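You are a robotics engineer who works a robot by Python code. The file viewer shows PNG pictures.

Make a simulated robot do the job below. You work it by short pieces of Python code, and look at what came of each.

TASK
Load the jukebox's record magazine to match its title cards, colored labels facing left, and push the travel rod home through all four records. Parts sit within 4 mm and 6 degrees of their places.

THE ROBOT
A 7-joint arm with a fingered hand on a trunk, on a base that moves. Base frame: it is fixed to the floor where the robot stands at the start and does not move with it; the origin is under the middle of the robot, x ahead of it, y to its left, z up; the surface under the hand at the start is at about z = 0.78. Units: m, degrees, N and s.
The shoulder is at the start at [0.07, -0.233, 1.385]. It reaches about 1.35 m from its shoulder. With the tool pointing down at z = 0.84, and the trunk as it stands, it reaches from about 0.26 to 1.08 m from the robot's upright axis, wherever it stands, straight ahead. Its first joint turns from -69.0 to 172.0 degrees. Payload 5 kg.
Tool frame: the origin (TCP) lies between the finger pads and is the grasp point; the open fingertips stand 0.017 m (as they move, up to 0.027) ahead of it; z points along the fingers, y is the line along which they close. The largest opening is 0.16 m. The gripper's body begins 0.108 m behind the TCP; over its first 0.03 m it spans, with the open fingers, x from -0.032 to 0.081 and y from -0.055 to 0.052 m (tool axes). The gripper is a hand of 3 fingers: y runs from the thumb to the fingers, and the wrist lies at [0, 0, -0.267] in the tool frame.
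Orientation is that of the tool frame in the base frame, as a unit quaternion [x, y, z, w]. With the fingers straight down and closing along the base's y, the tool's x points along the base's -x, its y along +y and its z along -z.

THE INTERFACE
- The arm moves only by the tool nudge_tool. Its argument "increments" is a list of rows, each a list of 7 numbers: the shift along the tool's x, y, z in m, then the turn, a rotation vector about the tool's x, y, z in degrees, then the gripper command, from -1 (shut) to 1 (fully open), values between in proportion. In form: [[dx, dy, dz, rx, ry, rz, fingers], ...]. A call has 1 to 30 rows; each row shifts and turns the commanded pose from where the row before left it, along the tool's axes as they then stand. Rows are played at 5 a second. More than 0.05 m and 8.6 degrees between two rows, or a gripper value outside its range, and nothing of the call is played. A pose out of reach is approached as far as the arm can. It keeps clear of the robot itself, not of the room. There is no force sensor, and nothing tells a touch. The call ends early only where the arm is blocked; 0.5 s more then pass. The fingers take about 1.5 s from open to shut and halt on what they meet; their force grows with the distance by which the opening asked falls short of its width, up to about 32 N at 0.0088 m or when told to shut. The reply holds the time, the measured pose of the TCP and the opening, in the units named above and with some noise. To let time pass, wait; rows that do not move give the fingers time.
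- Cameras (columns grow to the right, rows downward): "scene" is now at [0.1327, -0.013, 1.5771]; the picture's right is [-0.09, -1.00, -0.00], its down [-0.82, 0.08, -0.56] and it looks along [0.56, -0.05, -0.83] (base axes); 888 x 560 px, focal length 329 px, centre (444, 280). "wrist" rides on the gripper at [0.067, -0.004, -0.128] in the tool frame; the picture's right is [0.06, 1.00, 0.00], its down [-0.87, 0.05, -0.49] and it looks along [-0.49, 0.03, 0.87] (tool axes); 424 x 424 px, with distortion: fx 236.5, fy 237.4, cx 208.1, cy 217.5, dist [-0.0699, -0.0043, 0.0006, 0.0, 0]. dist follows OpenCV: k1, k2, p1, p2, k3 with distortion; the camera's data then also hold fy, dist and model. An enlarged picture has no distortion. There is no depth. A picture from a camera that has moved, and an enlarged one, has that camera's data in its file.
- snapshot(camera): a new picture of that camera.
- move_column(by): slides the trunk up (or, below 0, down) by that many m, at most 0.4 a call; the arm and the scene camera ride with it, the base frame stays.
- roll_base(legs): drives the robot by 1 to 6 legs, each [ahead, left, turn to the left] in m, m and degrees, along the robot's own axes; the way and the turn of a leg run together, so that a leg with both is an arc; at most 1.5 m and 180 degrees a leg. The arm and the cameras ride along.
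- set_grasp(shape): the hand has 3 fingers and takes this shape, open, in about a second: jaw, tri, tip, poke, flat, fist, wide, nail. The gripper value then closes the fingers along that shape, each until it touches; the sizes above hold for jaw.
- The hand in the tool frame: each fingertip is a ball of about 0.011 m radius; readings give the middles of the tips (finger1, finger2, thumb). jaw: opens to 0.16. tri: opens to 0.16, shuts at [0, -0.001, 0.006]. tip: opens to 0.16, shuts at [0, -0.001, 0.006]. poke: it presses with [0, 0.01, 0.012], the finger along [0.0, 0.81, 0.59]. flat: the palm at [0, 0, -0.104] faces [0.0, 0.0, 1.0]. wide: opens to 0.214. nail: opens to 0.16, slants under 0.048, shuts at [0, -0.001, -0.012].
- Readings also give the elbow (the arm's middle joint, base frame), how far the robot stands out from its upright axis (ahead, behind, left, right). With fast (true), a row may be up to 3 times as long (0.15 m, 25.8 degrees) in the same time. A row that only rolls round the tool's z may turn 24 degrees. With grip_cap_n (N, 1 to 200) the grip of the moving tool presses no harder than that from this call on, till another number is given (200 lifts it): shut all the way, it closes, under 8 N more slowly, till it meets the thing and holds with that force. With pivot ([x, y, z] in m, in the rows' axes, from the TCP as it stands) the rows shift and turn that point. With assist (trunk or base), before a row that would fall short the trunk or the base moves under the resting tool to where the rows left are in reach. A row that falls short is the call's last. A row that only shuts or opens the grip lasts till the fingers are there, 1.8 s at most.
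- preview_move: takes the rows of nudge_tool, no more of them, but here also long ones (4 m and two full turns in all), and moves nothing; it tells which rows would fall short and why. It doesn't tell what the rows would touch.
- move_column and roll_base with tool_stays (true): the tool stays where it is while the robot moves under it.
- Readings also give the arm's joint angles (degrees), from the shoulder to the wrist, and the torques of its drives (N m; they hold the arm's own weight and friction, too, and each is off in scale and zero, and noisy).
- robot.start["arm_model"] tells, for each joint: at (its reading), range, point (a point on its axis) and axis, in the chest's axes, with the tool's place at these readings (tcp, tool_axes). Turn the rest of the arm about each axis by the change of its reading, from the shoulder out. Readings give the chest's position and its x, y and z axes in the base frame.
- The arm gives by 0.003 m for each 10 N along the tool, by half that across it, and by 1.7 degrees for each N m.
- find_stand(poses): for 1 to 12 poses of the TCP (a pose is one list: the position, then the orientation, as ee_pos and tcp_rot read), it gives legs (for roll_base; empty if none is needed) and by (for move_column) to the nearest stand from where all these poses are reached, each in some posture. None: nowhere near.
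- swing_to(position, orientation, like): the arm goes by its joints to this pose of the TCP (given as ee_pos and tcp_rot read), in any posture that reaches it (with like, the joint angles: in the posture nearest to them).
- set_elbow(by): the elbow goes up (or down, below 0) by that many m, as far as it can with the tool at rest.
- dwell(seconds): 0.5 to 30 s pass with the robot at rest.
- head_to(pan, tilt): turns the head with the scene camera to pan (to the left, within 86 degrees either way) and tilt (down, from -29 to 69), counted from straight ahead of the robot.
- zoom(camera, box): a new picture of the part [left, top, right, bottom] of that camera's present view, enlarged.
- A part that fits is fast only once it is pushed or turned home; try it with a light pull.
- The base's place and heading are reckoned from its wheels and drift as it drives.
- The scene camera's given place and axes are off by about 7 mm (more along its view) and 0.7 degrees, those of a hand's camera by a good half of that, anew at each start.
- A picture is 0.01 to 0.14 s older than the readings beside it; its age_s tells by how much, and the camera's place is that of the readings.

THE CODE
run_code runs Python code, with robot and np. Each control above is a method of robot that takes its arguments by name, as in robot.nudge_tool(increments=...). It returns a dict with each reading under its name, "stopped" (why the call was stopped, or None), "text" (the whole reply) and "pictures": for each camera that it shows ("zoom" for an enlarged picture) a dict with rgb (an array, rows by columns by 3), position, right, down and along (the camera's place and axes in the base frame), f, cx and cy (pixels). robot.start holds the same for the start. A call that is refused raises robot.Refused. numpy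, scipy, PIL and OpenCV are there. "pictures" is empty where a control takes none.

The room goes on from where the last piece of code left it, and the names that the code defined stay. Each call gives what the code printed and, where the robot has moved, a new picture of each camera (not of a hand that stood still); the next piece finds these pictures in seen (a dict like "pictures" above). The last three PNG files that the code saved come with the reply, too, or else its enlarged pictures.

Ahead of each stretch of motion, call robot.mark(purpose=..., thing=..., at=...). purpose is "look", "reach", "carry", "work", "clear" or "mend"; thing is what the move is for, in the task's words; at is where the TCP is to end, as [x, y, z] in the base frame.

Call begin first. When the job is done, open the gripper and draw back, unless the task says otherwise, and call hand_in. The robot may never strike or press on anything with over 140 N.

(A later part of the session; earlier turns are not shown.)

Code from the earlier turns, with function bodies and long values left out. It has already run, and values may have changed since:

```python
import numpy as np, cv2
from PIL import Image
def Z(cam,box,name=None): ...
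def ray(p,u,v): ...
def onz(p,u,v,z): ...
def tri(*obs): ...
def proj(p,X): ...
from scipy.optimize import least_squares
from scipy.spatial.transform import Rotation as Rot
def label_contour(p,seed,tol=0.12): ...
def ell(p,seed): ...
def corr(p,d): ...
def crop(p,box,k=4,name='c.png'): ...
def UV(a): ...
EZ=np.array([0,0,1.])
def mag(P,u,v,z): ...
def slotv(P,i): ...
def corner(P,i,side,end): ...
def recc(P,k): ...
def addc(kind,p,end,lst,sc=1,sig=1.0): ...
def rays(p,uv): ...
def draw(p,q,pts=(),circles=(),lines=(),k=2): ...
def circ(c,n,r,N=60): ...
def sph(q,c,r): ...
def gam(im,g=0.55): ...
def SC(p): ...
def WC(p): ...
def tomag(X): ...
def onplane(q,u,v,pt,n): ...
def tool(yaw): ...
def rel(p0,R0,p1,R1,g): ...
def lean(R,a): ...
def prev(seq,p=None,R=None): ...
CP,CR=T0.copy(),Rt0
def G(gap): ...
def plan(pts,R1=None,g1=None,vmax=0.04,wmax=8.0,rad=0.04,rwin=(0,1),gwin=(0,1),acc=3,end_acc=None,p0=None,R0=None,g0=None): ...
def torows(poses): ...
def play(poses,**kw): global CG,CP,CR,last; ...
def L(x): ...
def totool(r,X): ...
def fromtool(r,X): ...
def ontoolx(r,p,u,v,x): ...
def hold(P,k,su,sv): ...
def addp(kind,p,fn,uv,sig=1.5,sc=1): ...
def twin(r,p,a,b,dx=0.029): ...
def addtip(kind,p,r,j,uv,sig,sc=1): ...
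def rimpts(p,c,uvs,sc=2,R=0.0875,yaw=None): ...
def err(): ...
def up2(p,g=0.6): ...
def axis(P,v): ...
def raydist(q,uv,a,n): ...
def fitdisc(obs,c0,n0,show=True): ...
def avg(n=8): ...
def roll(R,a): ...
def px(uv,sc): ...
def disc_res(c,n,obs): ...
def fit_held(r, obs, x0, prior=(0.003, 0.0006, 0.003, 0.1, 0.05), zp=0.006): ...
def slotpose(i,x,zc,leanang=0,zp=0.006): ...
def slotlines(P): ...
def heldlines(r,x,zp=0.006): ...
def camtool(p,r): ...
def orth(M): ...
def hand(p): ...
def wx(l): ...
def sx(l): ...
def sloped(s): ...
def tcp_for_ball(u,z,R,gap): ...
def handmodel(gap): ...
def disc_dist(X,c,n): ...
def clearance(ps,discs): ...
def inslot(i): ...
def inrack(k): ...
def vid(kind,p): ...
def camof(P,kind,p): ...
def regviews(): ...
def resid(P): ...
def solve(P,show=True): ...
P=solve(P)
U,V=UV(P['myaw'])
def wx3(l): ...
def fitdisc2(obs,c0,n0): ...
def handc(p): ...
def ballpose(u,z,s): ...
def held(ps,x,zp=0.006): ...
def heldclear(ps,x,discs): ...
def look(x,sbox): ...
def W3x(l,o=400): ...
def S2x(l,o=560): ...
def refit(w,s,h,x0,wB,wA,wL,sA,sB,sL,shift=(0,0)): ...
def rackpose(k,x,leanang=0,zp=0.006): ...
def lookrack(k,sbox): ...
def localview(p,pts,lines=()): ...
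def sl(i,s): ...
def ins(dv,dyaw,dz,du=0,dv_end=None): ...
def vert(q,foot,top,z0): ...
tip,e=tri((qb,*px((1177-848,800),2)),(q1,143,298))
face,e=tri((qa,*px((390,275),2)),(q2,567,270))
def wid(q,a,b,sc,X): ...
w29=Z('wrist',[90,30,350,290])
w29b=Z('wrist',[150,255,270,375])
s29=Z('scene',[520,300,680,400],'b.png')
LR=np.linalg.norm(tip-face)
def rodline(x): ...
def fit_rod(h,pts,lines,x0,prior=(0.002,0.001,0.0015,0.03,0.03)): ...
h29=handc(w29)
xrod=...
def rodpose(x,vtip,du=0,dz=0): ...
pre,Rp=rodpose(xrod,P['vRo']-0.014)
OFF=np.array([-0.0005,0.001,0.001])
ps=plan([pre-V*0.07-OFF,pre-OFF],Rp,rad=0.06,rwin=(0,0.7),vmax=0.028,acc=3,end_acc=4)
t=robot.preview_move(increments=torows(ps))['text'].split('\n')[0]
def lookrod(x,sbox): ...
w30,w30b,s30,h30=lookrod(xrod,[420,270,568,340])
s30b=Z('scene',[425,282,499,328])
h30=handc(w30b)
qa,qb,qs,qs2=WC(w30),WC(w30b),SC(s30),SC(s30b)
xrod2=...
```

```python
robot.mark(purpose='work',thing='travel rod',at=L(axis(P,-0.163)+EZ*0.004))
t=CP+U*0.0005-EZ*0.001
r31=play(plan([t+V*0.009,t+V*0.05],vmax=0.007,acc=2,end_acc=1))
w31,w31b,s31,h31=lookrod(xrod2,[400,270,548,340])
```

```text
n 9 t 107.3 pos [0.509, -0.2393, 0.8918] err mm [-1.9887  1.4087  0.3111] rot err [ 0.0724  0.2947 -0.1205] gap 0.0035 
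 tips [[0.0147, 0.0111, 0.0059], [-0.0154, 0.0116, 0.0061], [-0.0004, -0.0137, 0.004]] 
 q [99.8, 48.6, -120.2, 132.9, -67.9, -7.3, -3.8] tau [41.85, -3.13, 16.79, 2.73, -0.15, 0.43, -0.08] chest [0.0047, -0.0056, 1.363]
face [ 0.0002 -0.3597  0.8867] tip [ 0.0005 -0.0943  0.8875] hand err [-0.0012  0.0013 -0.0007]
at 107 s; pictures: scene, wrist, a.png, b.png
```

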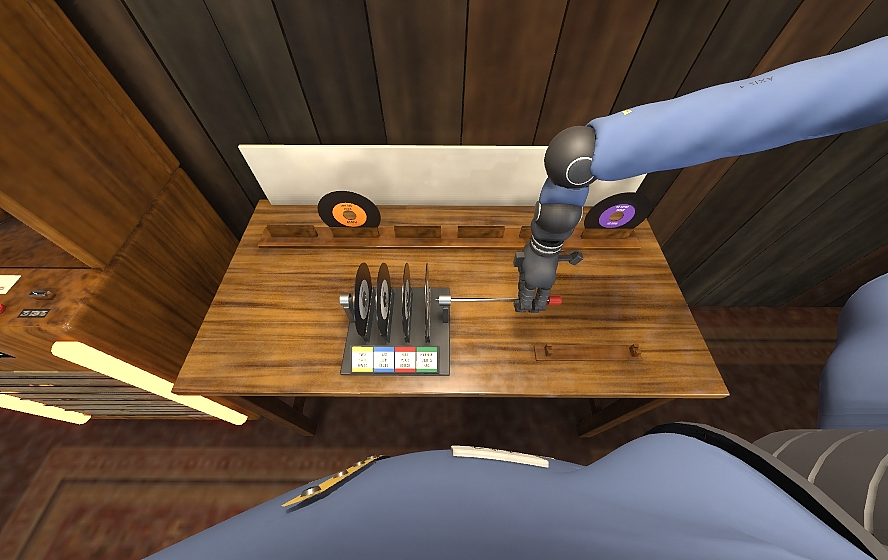

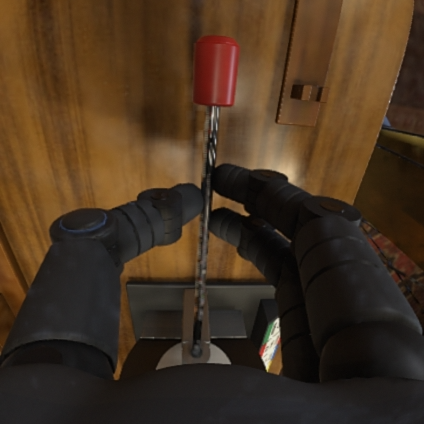

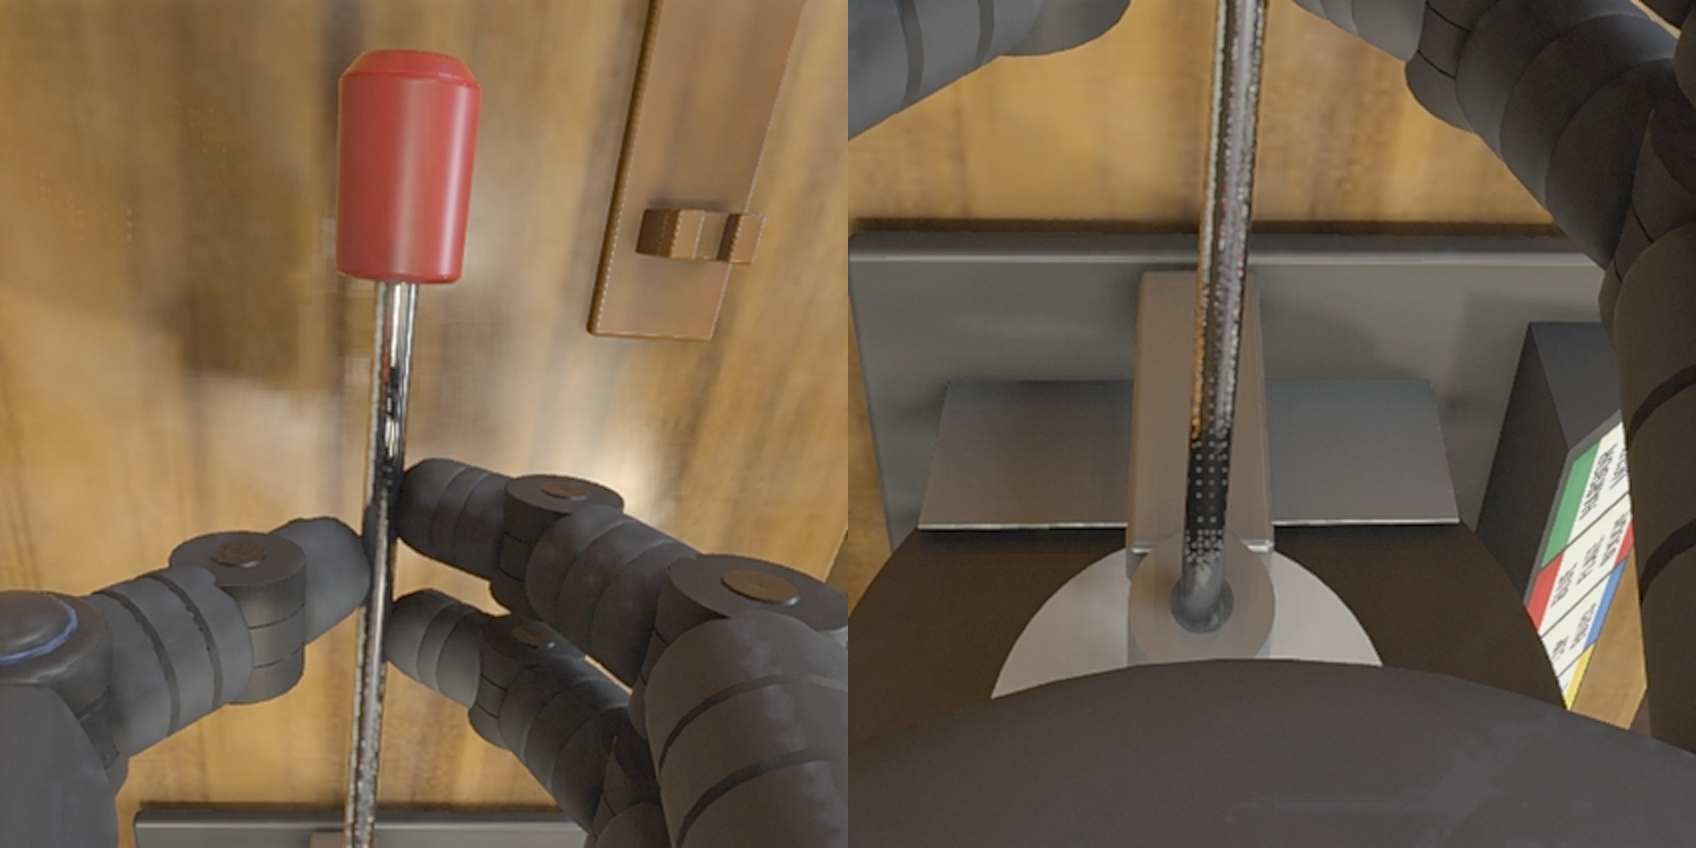

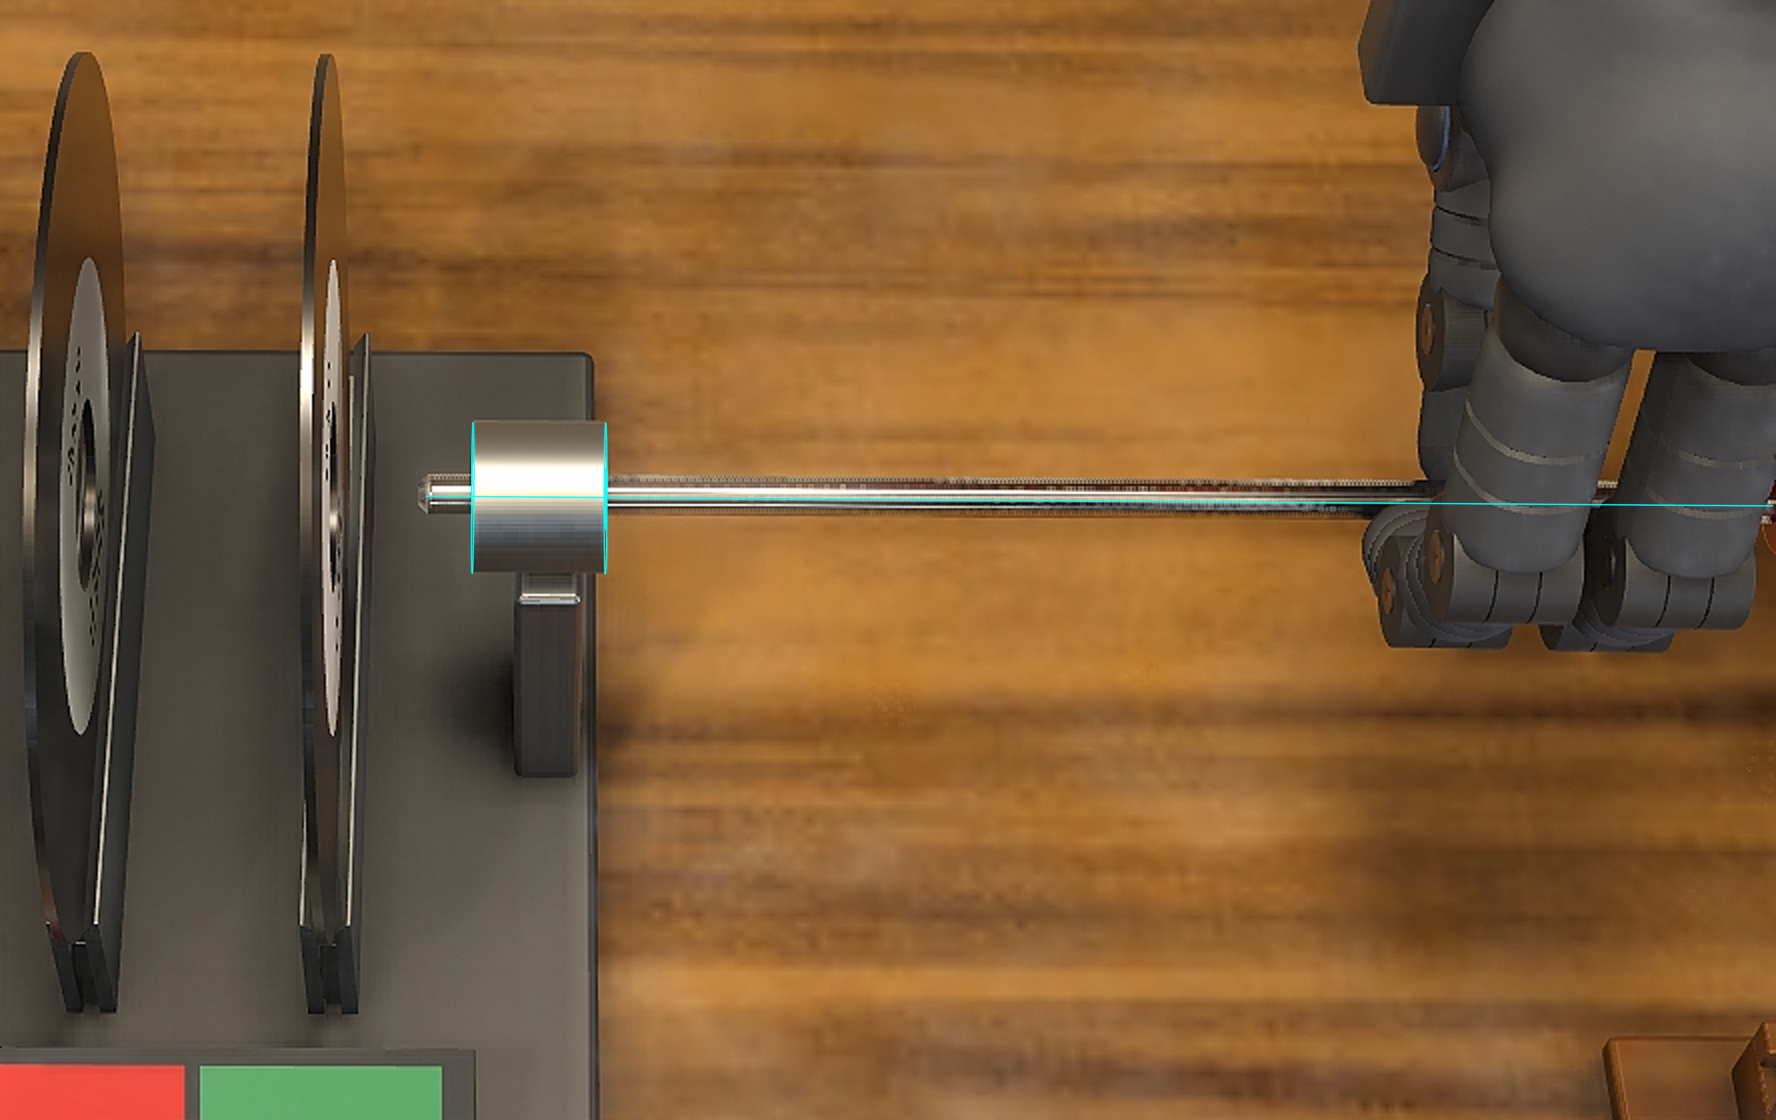

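```python
r32=play(plan([CP+V*0.139],vmax=0.016,acc=2,end_acc=3))
w32,w32b,s32,h32=lookrod(xrod2,[335,255,515,355])
```

```text
n 11 t 109.8 pos [0.5223, -0.1003, 0.8903] err mm [-1.8455  2.0328 -1.1889] rot err [ 0.0724  0.2947 -0.1205] gap 0.0035 
 tips [[0.0147, 0.0111, 0.0059], [-0.0154, 0.0116, 0.0061], [-0.0004, -0.0137, 0.004]] 
 q [96.9, 31.7, -115.8, 129.0, -67.5, -6.2, 9.7] tau [47.01, 0.57, 17.99, 2.03, -0.21, 0.2, 0.09] chest [0.006, -0.0046, 1.3674]
face [ 0.0012 -0.2204  0.8876] tip [0.0015 0.0451 0.8877] hand err [-0.0002  0.0016  0.0001]
at 110 s; pictures: scene, wrist, a.png, b.png
```

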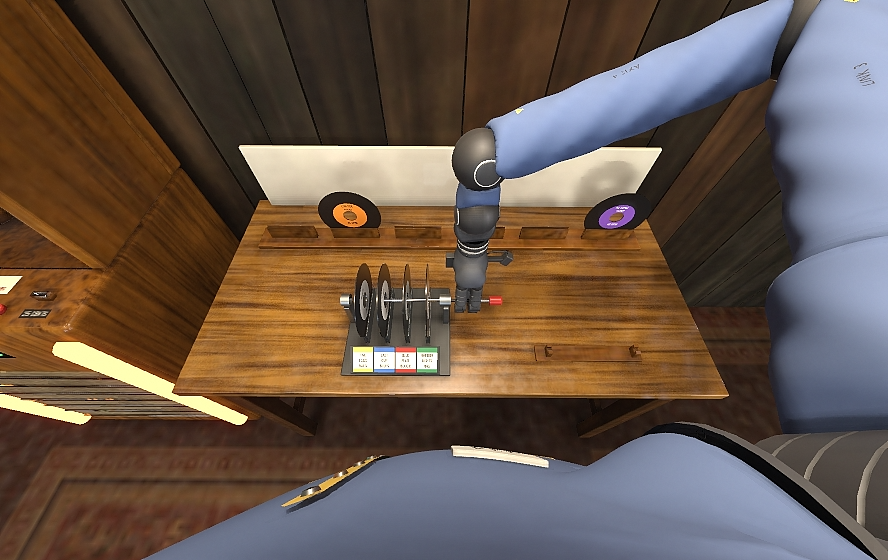

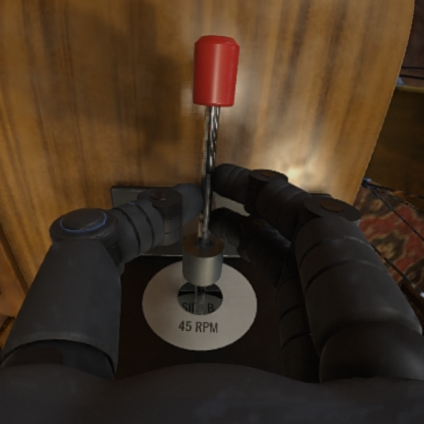

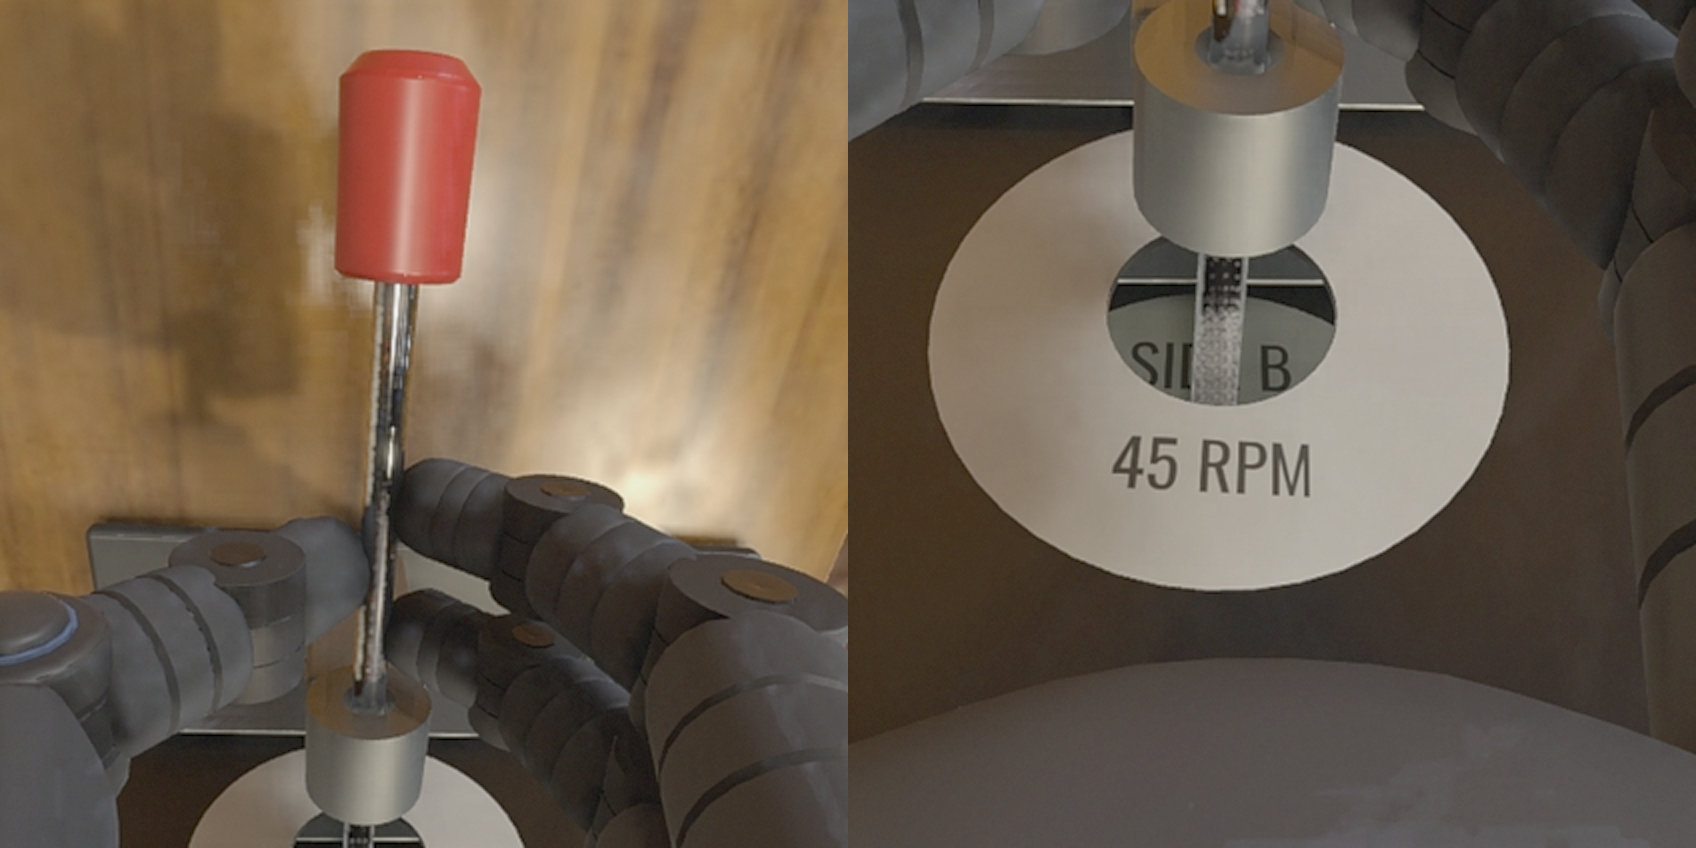

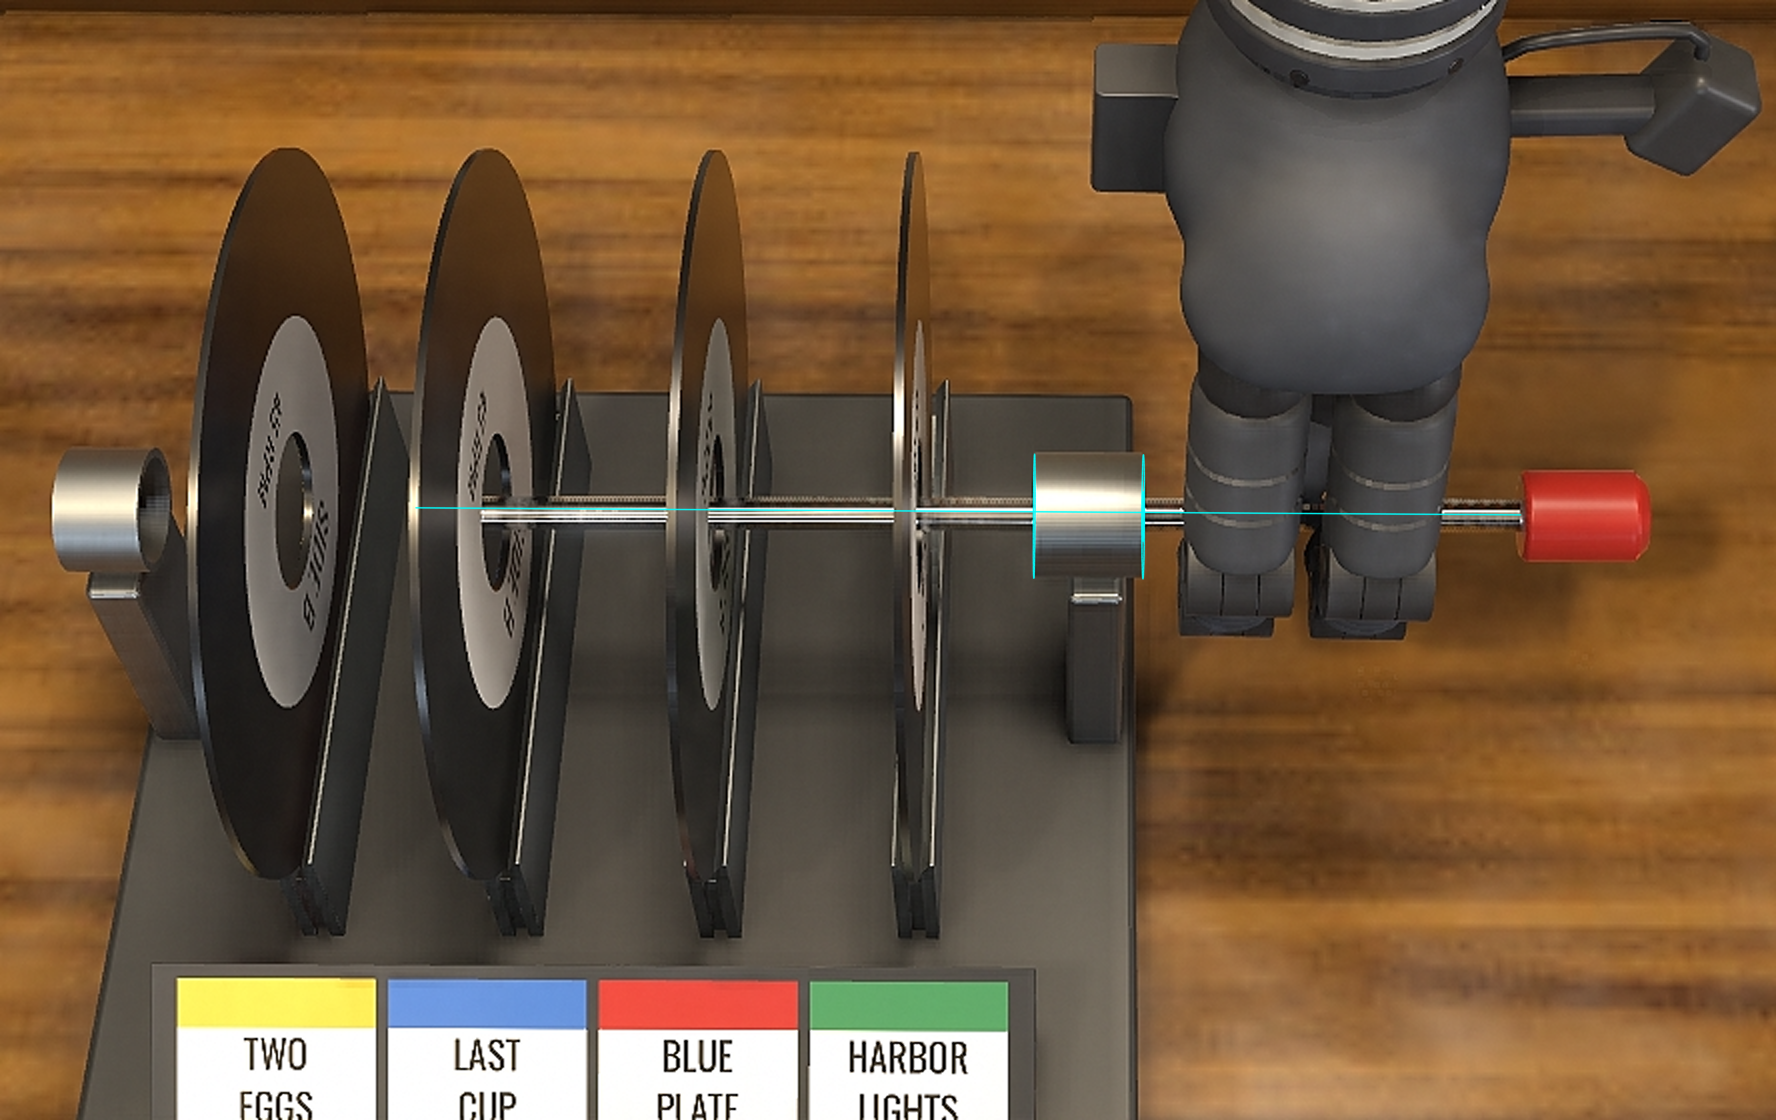

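```python
t=CP-V*0.0835+EZ*0.005
robot.mark(purpose='reach',thing="travel rod's knob",at=L(t))
ps=[(CP,CR,G(0.038))]+plan([t],g0=G(0.038),g1=G(0.038),vmax=0.025,acc=2,end_acc=2)
r33=play(ps)
w33=Z('wrist',[110,130,310,330]);s33=Z('scene',[335,255,515,355]);h33=handc(w33)
Image.fromarray(up2(w33)).save('a.png')
Image.fromarray(draw(s33,SC(s33),lines=[np.array([axis(P,-0.26),axis(P,0.134)])],k=2)).save('b.png')
```

```text
n 6 t 112.5 pos [0.5152, -0.1845, 0.8972] err mm [-1.0419  0.9579  0.7111] rot err [ 0.1493  0.2099 -0.1234] gap 0.0377 
 tips [[0.0151, 0.0298, 0.0062], [-0.0151, 0.0298, 0.0069], [-0.0002, -0.0303, 0.0047]] 
 q [99.2, 41.9, -118.0, 132.4, -67.9, -6.4, 2.5] tau [43.6, -1.24, 16.41, 3.2, -0.14, 0.27, 0.03] chest [0.0056, -0.0057, 1.3626]
at 113 s; pictures: scene, wrist, a.png, b.png
```

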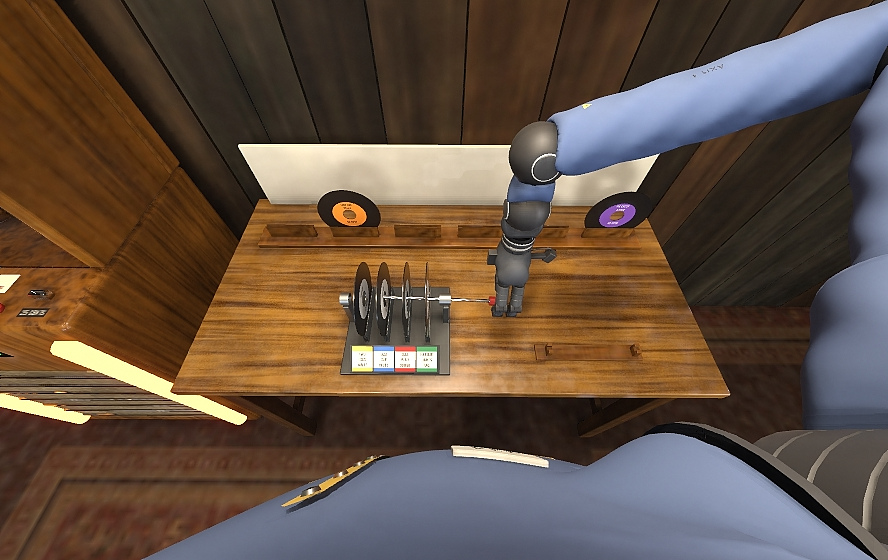

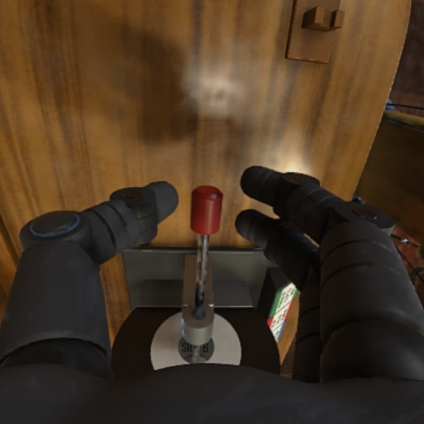

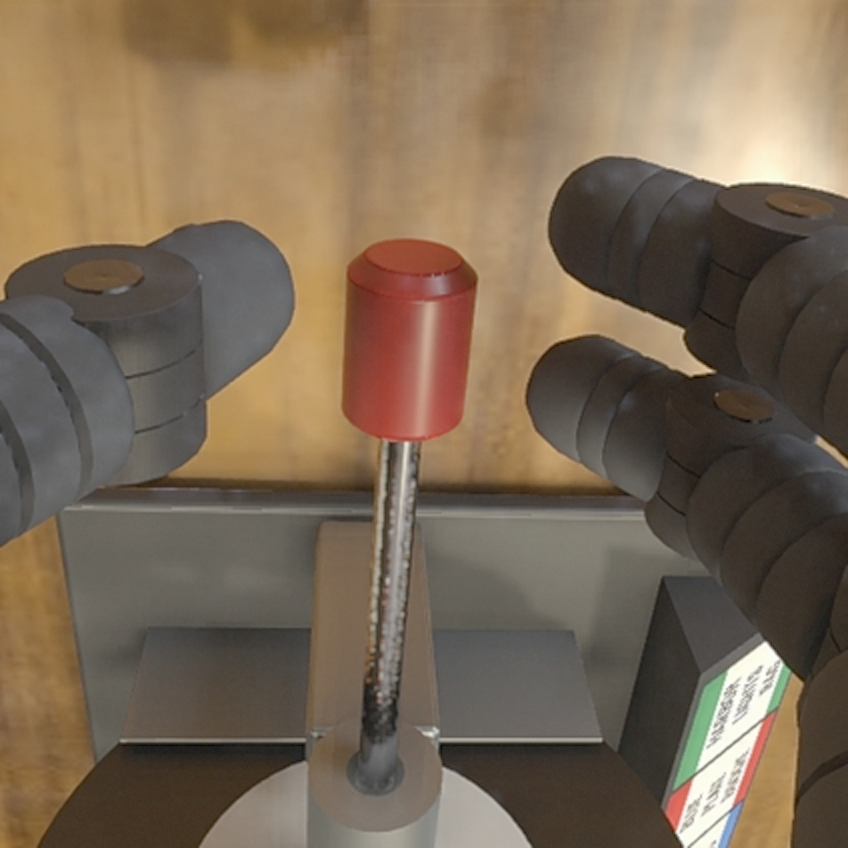

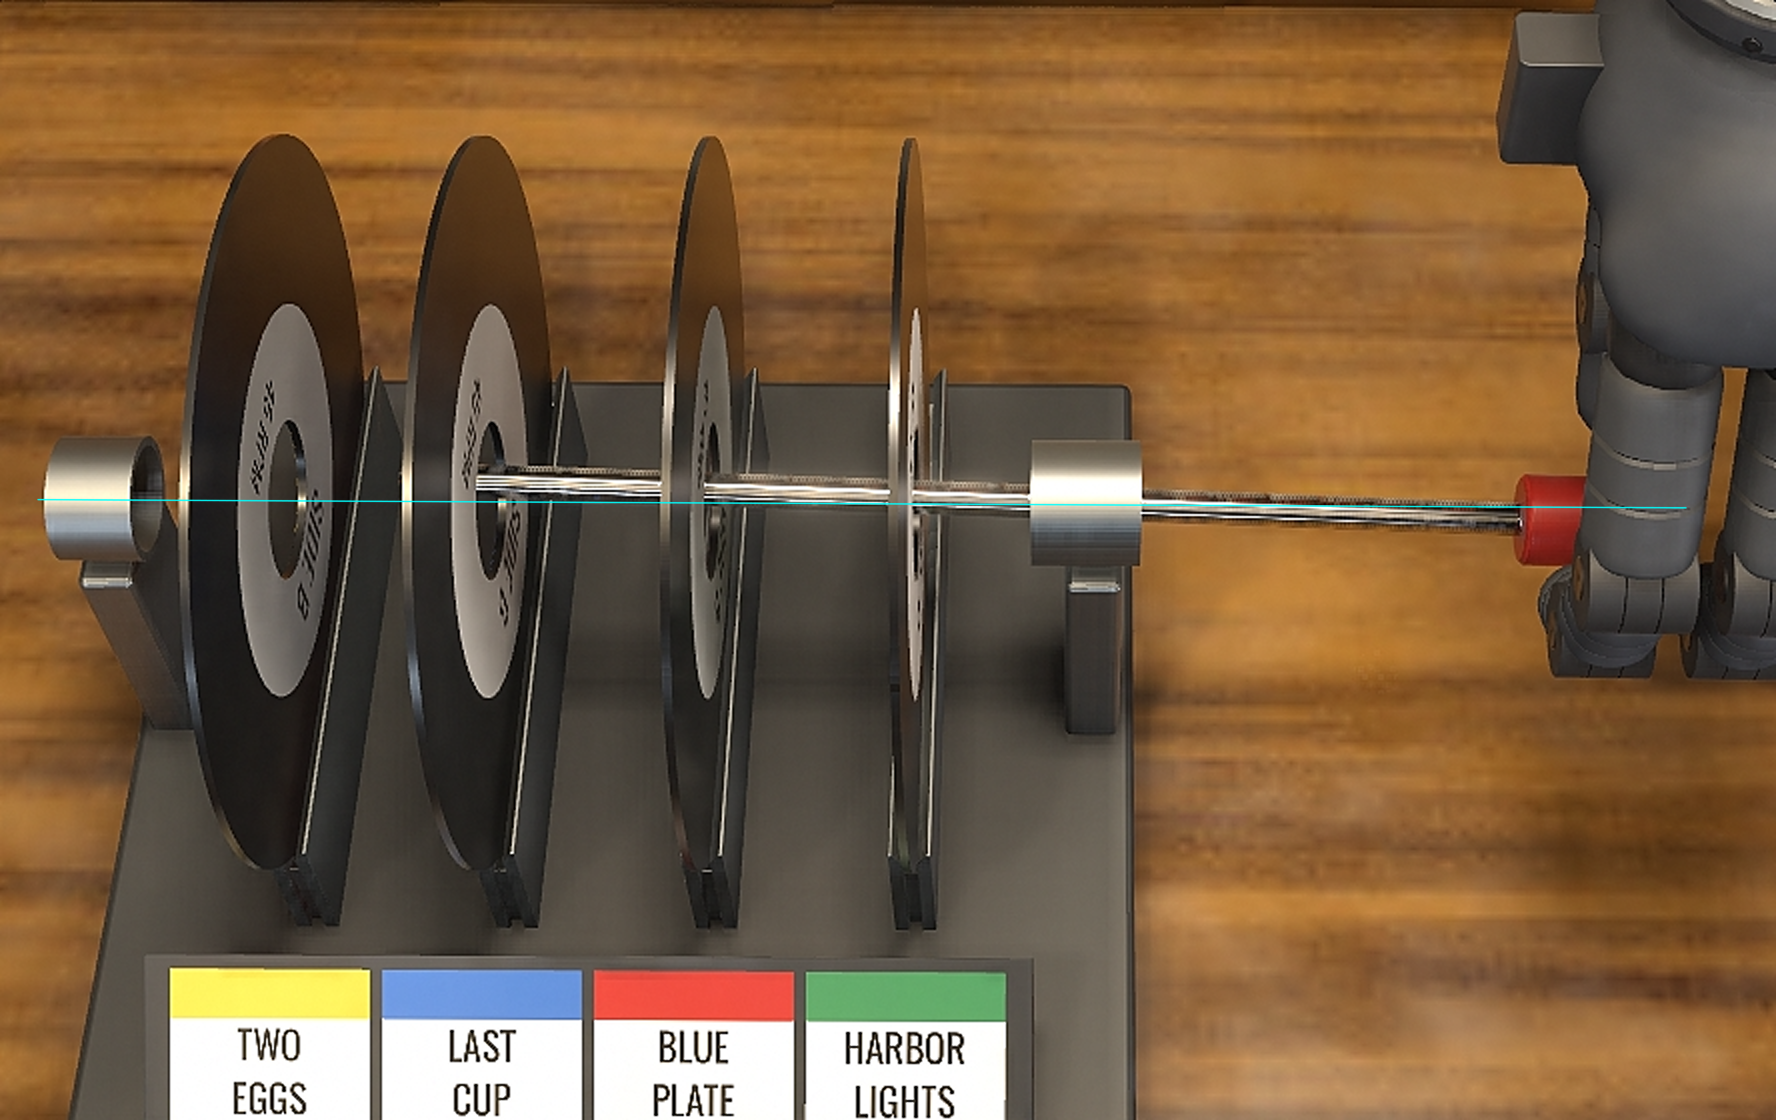

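```python
localview(w33,[(corner(P,4,-1,1),px((122,742),2)),(corner(P,4,-1,-1),px((601,741),2)),(axis(P,P['vRo']),px((375,773),2))])
h33=handc(w33);qa,qs=WC(w33),SC(s33)
def res(x):
    F=mag(P,x[0],x[1],x[2]);D=V+U*x[3]+EZ*x[4];D/=np.linalg.norm(D);r=[]
    r+=list(proj(qa,F-D*0.032)[0]-px((412,257),2));r+=list((proj(qs,F)[0]-px((1522,520.5),2))/0.7)
    for q,uv in [(qa,px((400,445),2)),(qa,px((380,740),2)),(qs,px((560,481),2)),(qs,px((1150,506),2))]:
        a,b=proj(q,np.array([F,F+D*0.1]));t=(b-a)/np.linalg.norm(b-a);e=uv-a;r.append((t[0]*e[1]-t[1]*e[0])/0.7)
    return r
s=least_squares(res,[0,-0.22,0.881,0,0.06],x_scale=[1e-3]*3+[1e-2]*2);print(s.x,s.fun)
F=mag(P,*s.x[:3]);D=V+U*s.x[3]+EZ*s.x[4];D/=np.linalg.norm(D)
print('face in tool',totool(h33,F),'end',totool(h33,F-D*0.032),'hand',tomag(h33['ee_pos']),tomag(r33['ee_pos']),'cmd',tomag(CP))
```

```text
view delta [ 0.3555 -0.4802 -0.27   -0.0202  0.0145 -0.0055] rms 0.4472619992000741
[-0.0008 -0.2204  0.8838  0.0075  0.0515] [ 1.3665 -2.4327 -2.4121 -1.7123  0.6839 -0.0762  0.7088 -1.2724]
face in tool [-0.0276 -0.0008  0.0142] end [ 0.0044 -0.0008  0.0151] hand [-0.001  -0.2483  0.8974] [-0.0007 -0.2479  0.8972] cmd [ 0.0004 -0.2487  0.8965]
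at 113 s; pictures: none, as the robot has not moved
```

```python
t=CP+V*0.0026-EZ*0.0092
ps=plan([t],g1=G(0.033),vmax=0.007,acc=1)+[(t,CR,-1)]
r34=play(ps,grip_cap_n=8)
w34=Z('wrist',[110,130,310,330]);s34=Z('scene',[335,255,515,355]);h34=handc(w34);print(tomag(h34['ee_pos']))
Image.fromarray(up2(w34)).save('a.png')
Image.fromarray(draw(s34,SC(s34),lines=[np.array([axis(P,-0.26),axis(P,0.134)])],k=2)).save('b.png')
```

```text
n 3 t 114.6 pos [0.516, -0.1805, 0.8881] err mm [-0.488   2.3696  0.8111] rot err [-0.0124  0.2177 -0.1193] gap 0.0136 
 tips [[0.0148, 0.0108, 0.0067], [-0.0148, 0.0209, 0.007], [-0.0004, -0.0219, 0.0053]] 
 q [98.3, 41.5, -118.2, 131.9, -67.6, -7.2, 2.4] tau [42.49, -1.56, 15.81, 2.13, -0.12, 0.27, -0.01] chest [0.0056, -0.0056, 1.3626]
[-0.0014 -0.2455  0.8877]
at 115 s; pictures: scene, wrist, a.png, b.png
```

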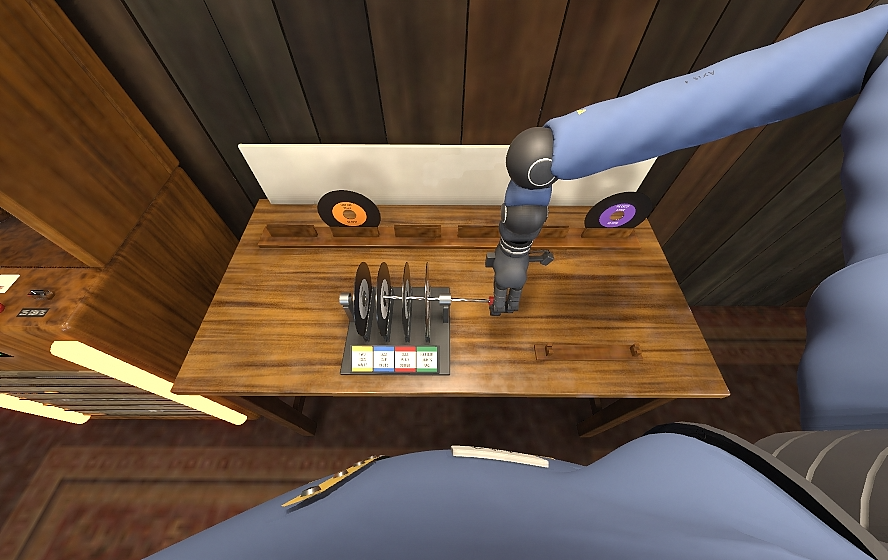

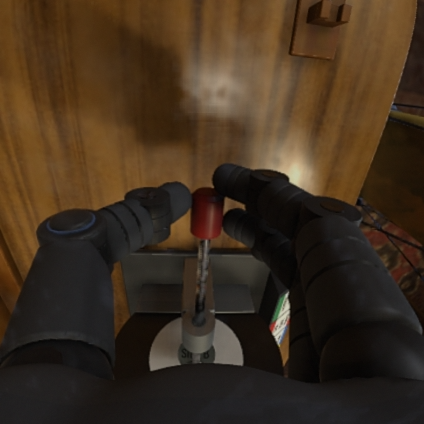

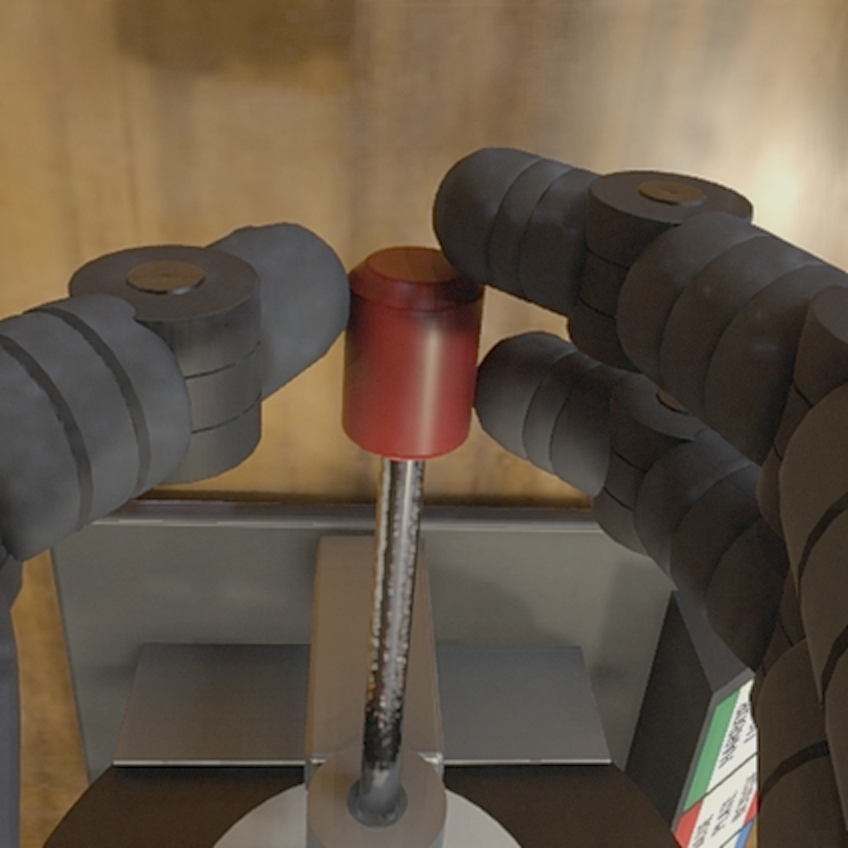

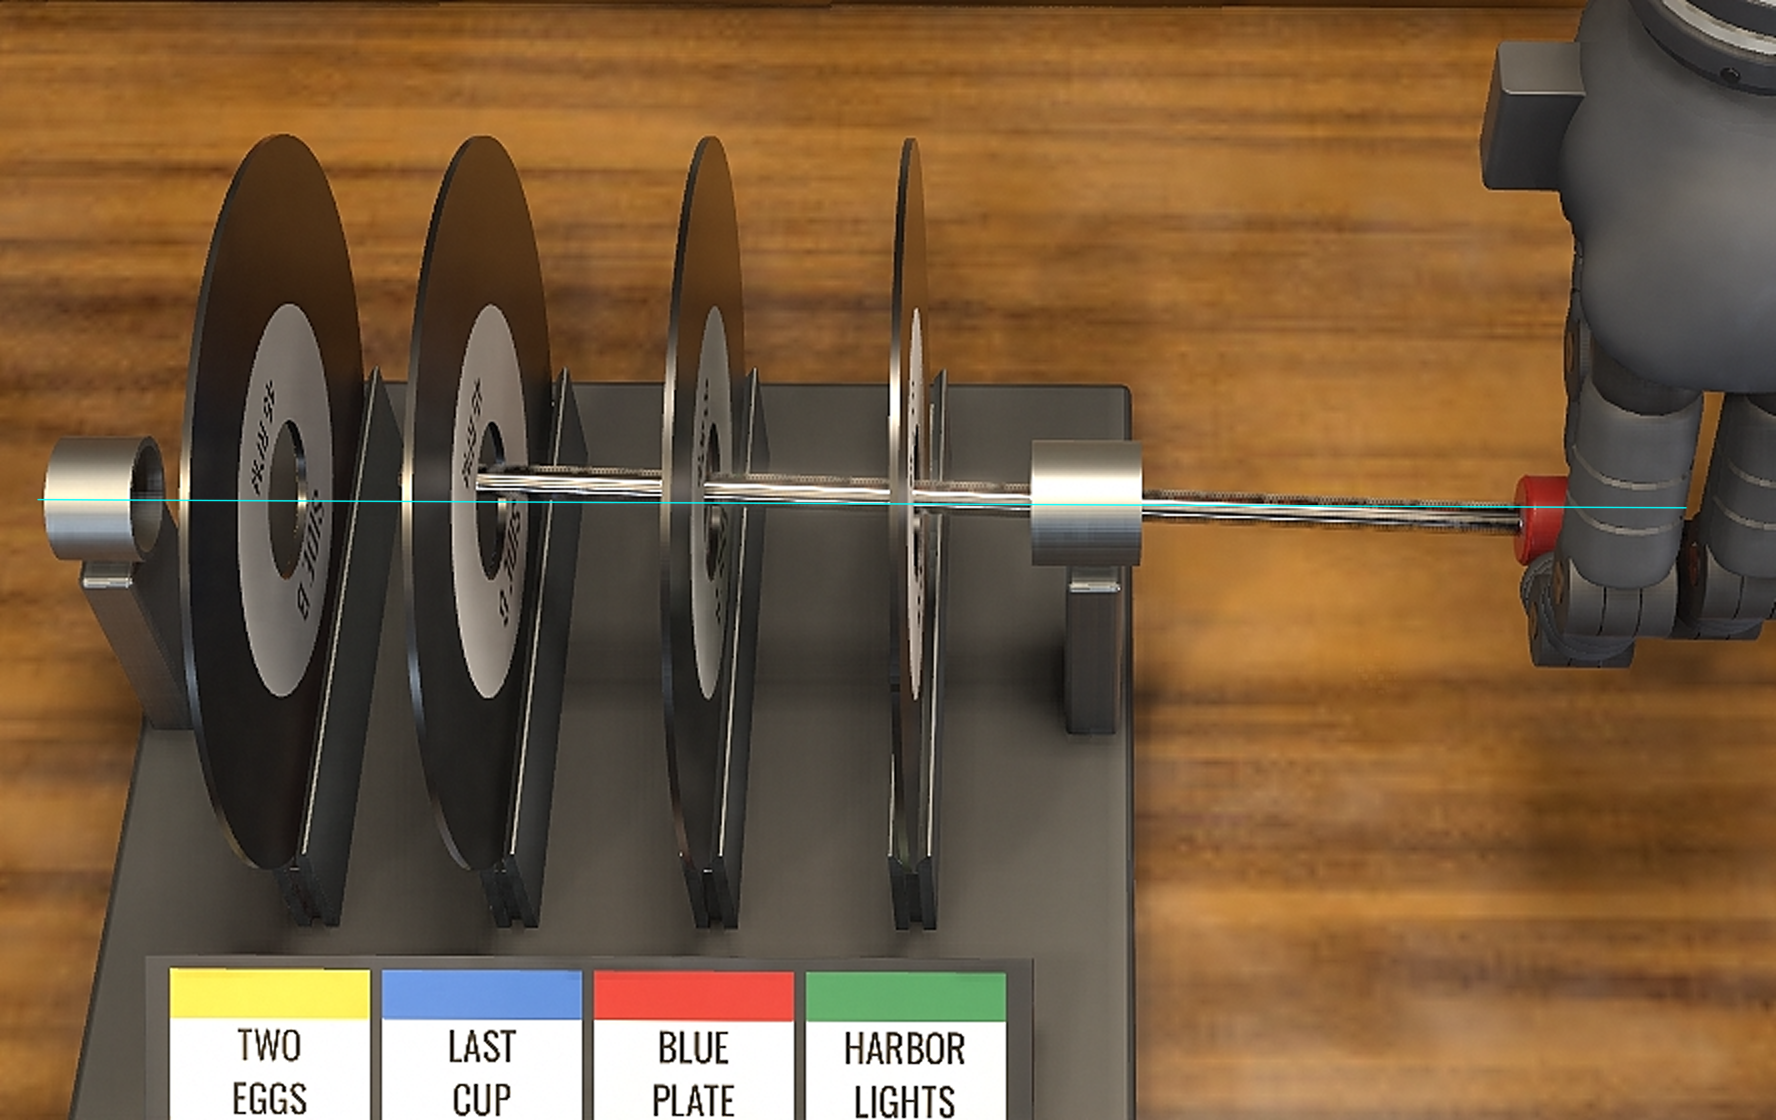

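```python
robot.mark(purpose='work',thing='travel rod',at=L(axis(P,-0.154)+EZ*0.005))
t=CP+EZ*0.0052+U*0.001
r35=play(plan([t+V*0.008,t+V*0.052],vmax=0.012,acc=2,end_acc=2,rad=0.008))
w35=Z('wrist',[110,130,310,330]);s35=Z('scene',[335,255,515,355]);h35=handc(w35);print(tomag(h35['ee_pos']))
Image.fromarray(up2(w35)).save('a.png')
Image.fromarray(draw(s35,SC(s35),lines=[np.array([axis(P,-0.26),axis(P,0.134)])],k=2)).save('b.png')
```

```text
n 7 t 116.3 pos [0.5213, -0.1297, 0.8928] err mm [-1.1055  1.4977  0.3111] rot err [-0.0083  0.216   0.0425] gap 0.0109 
 tips [[0.0152, 0.0058, 0.0055], [-0.0148, 0.0209, 0.007], [0.0, -0.0174, 0.0042]] 
 q [98.5, 35.2, -116.4, 130.6, -67.8, -5.5, 7.6] tau [46.33, 0.16, 16.92, 0.47, -0.18, -0.13, 0.17] chest [0.0066, -0.0055, 1.3563]
[ 0.0007 -0.1928  0.8932]
at 116 s; pictures: scene, wrist, a.png, b.png
```

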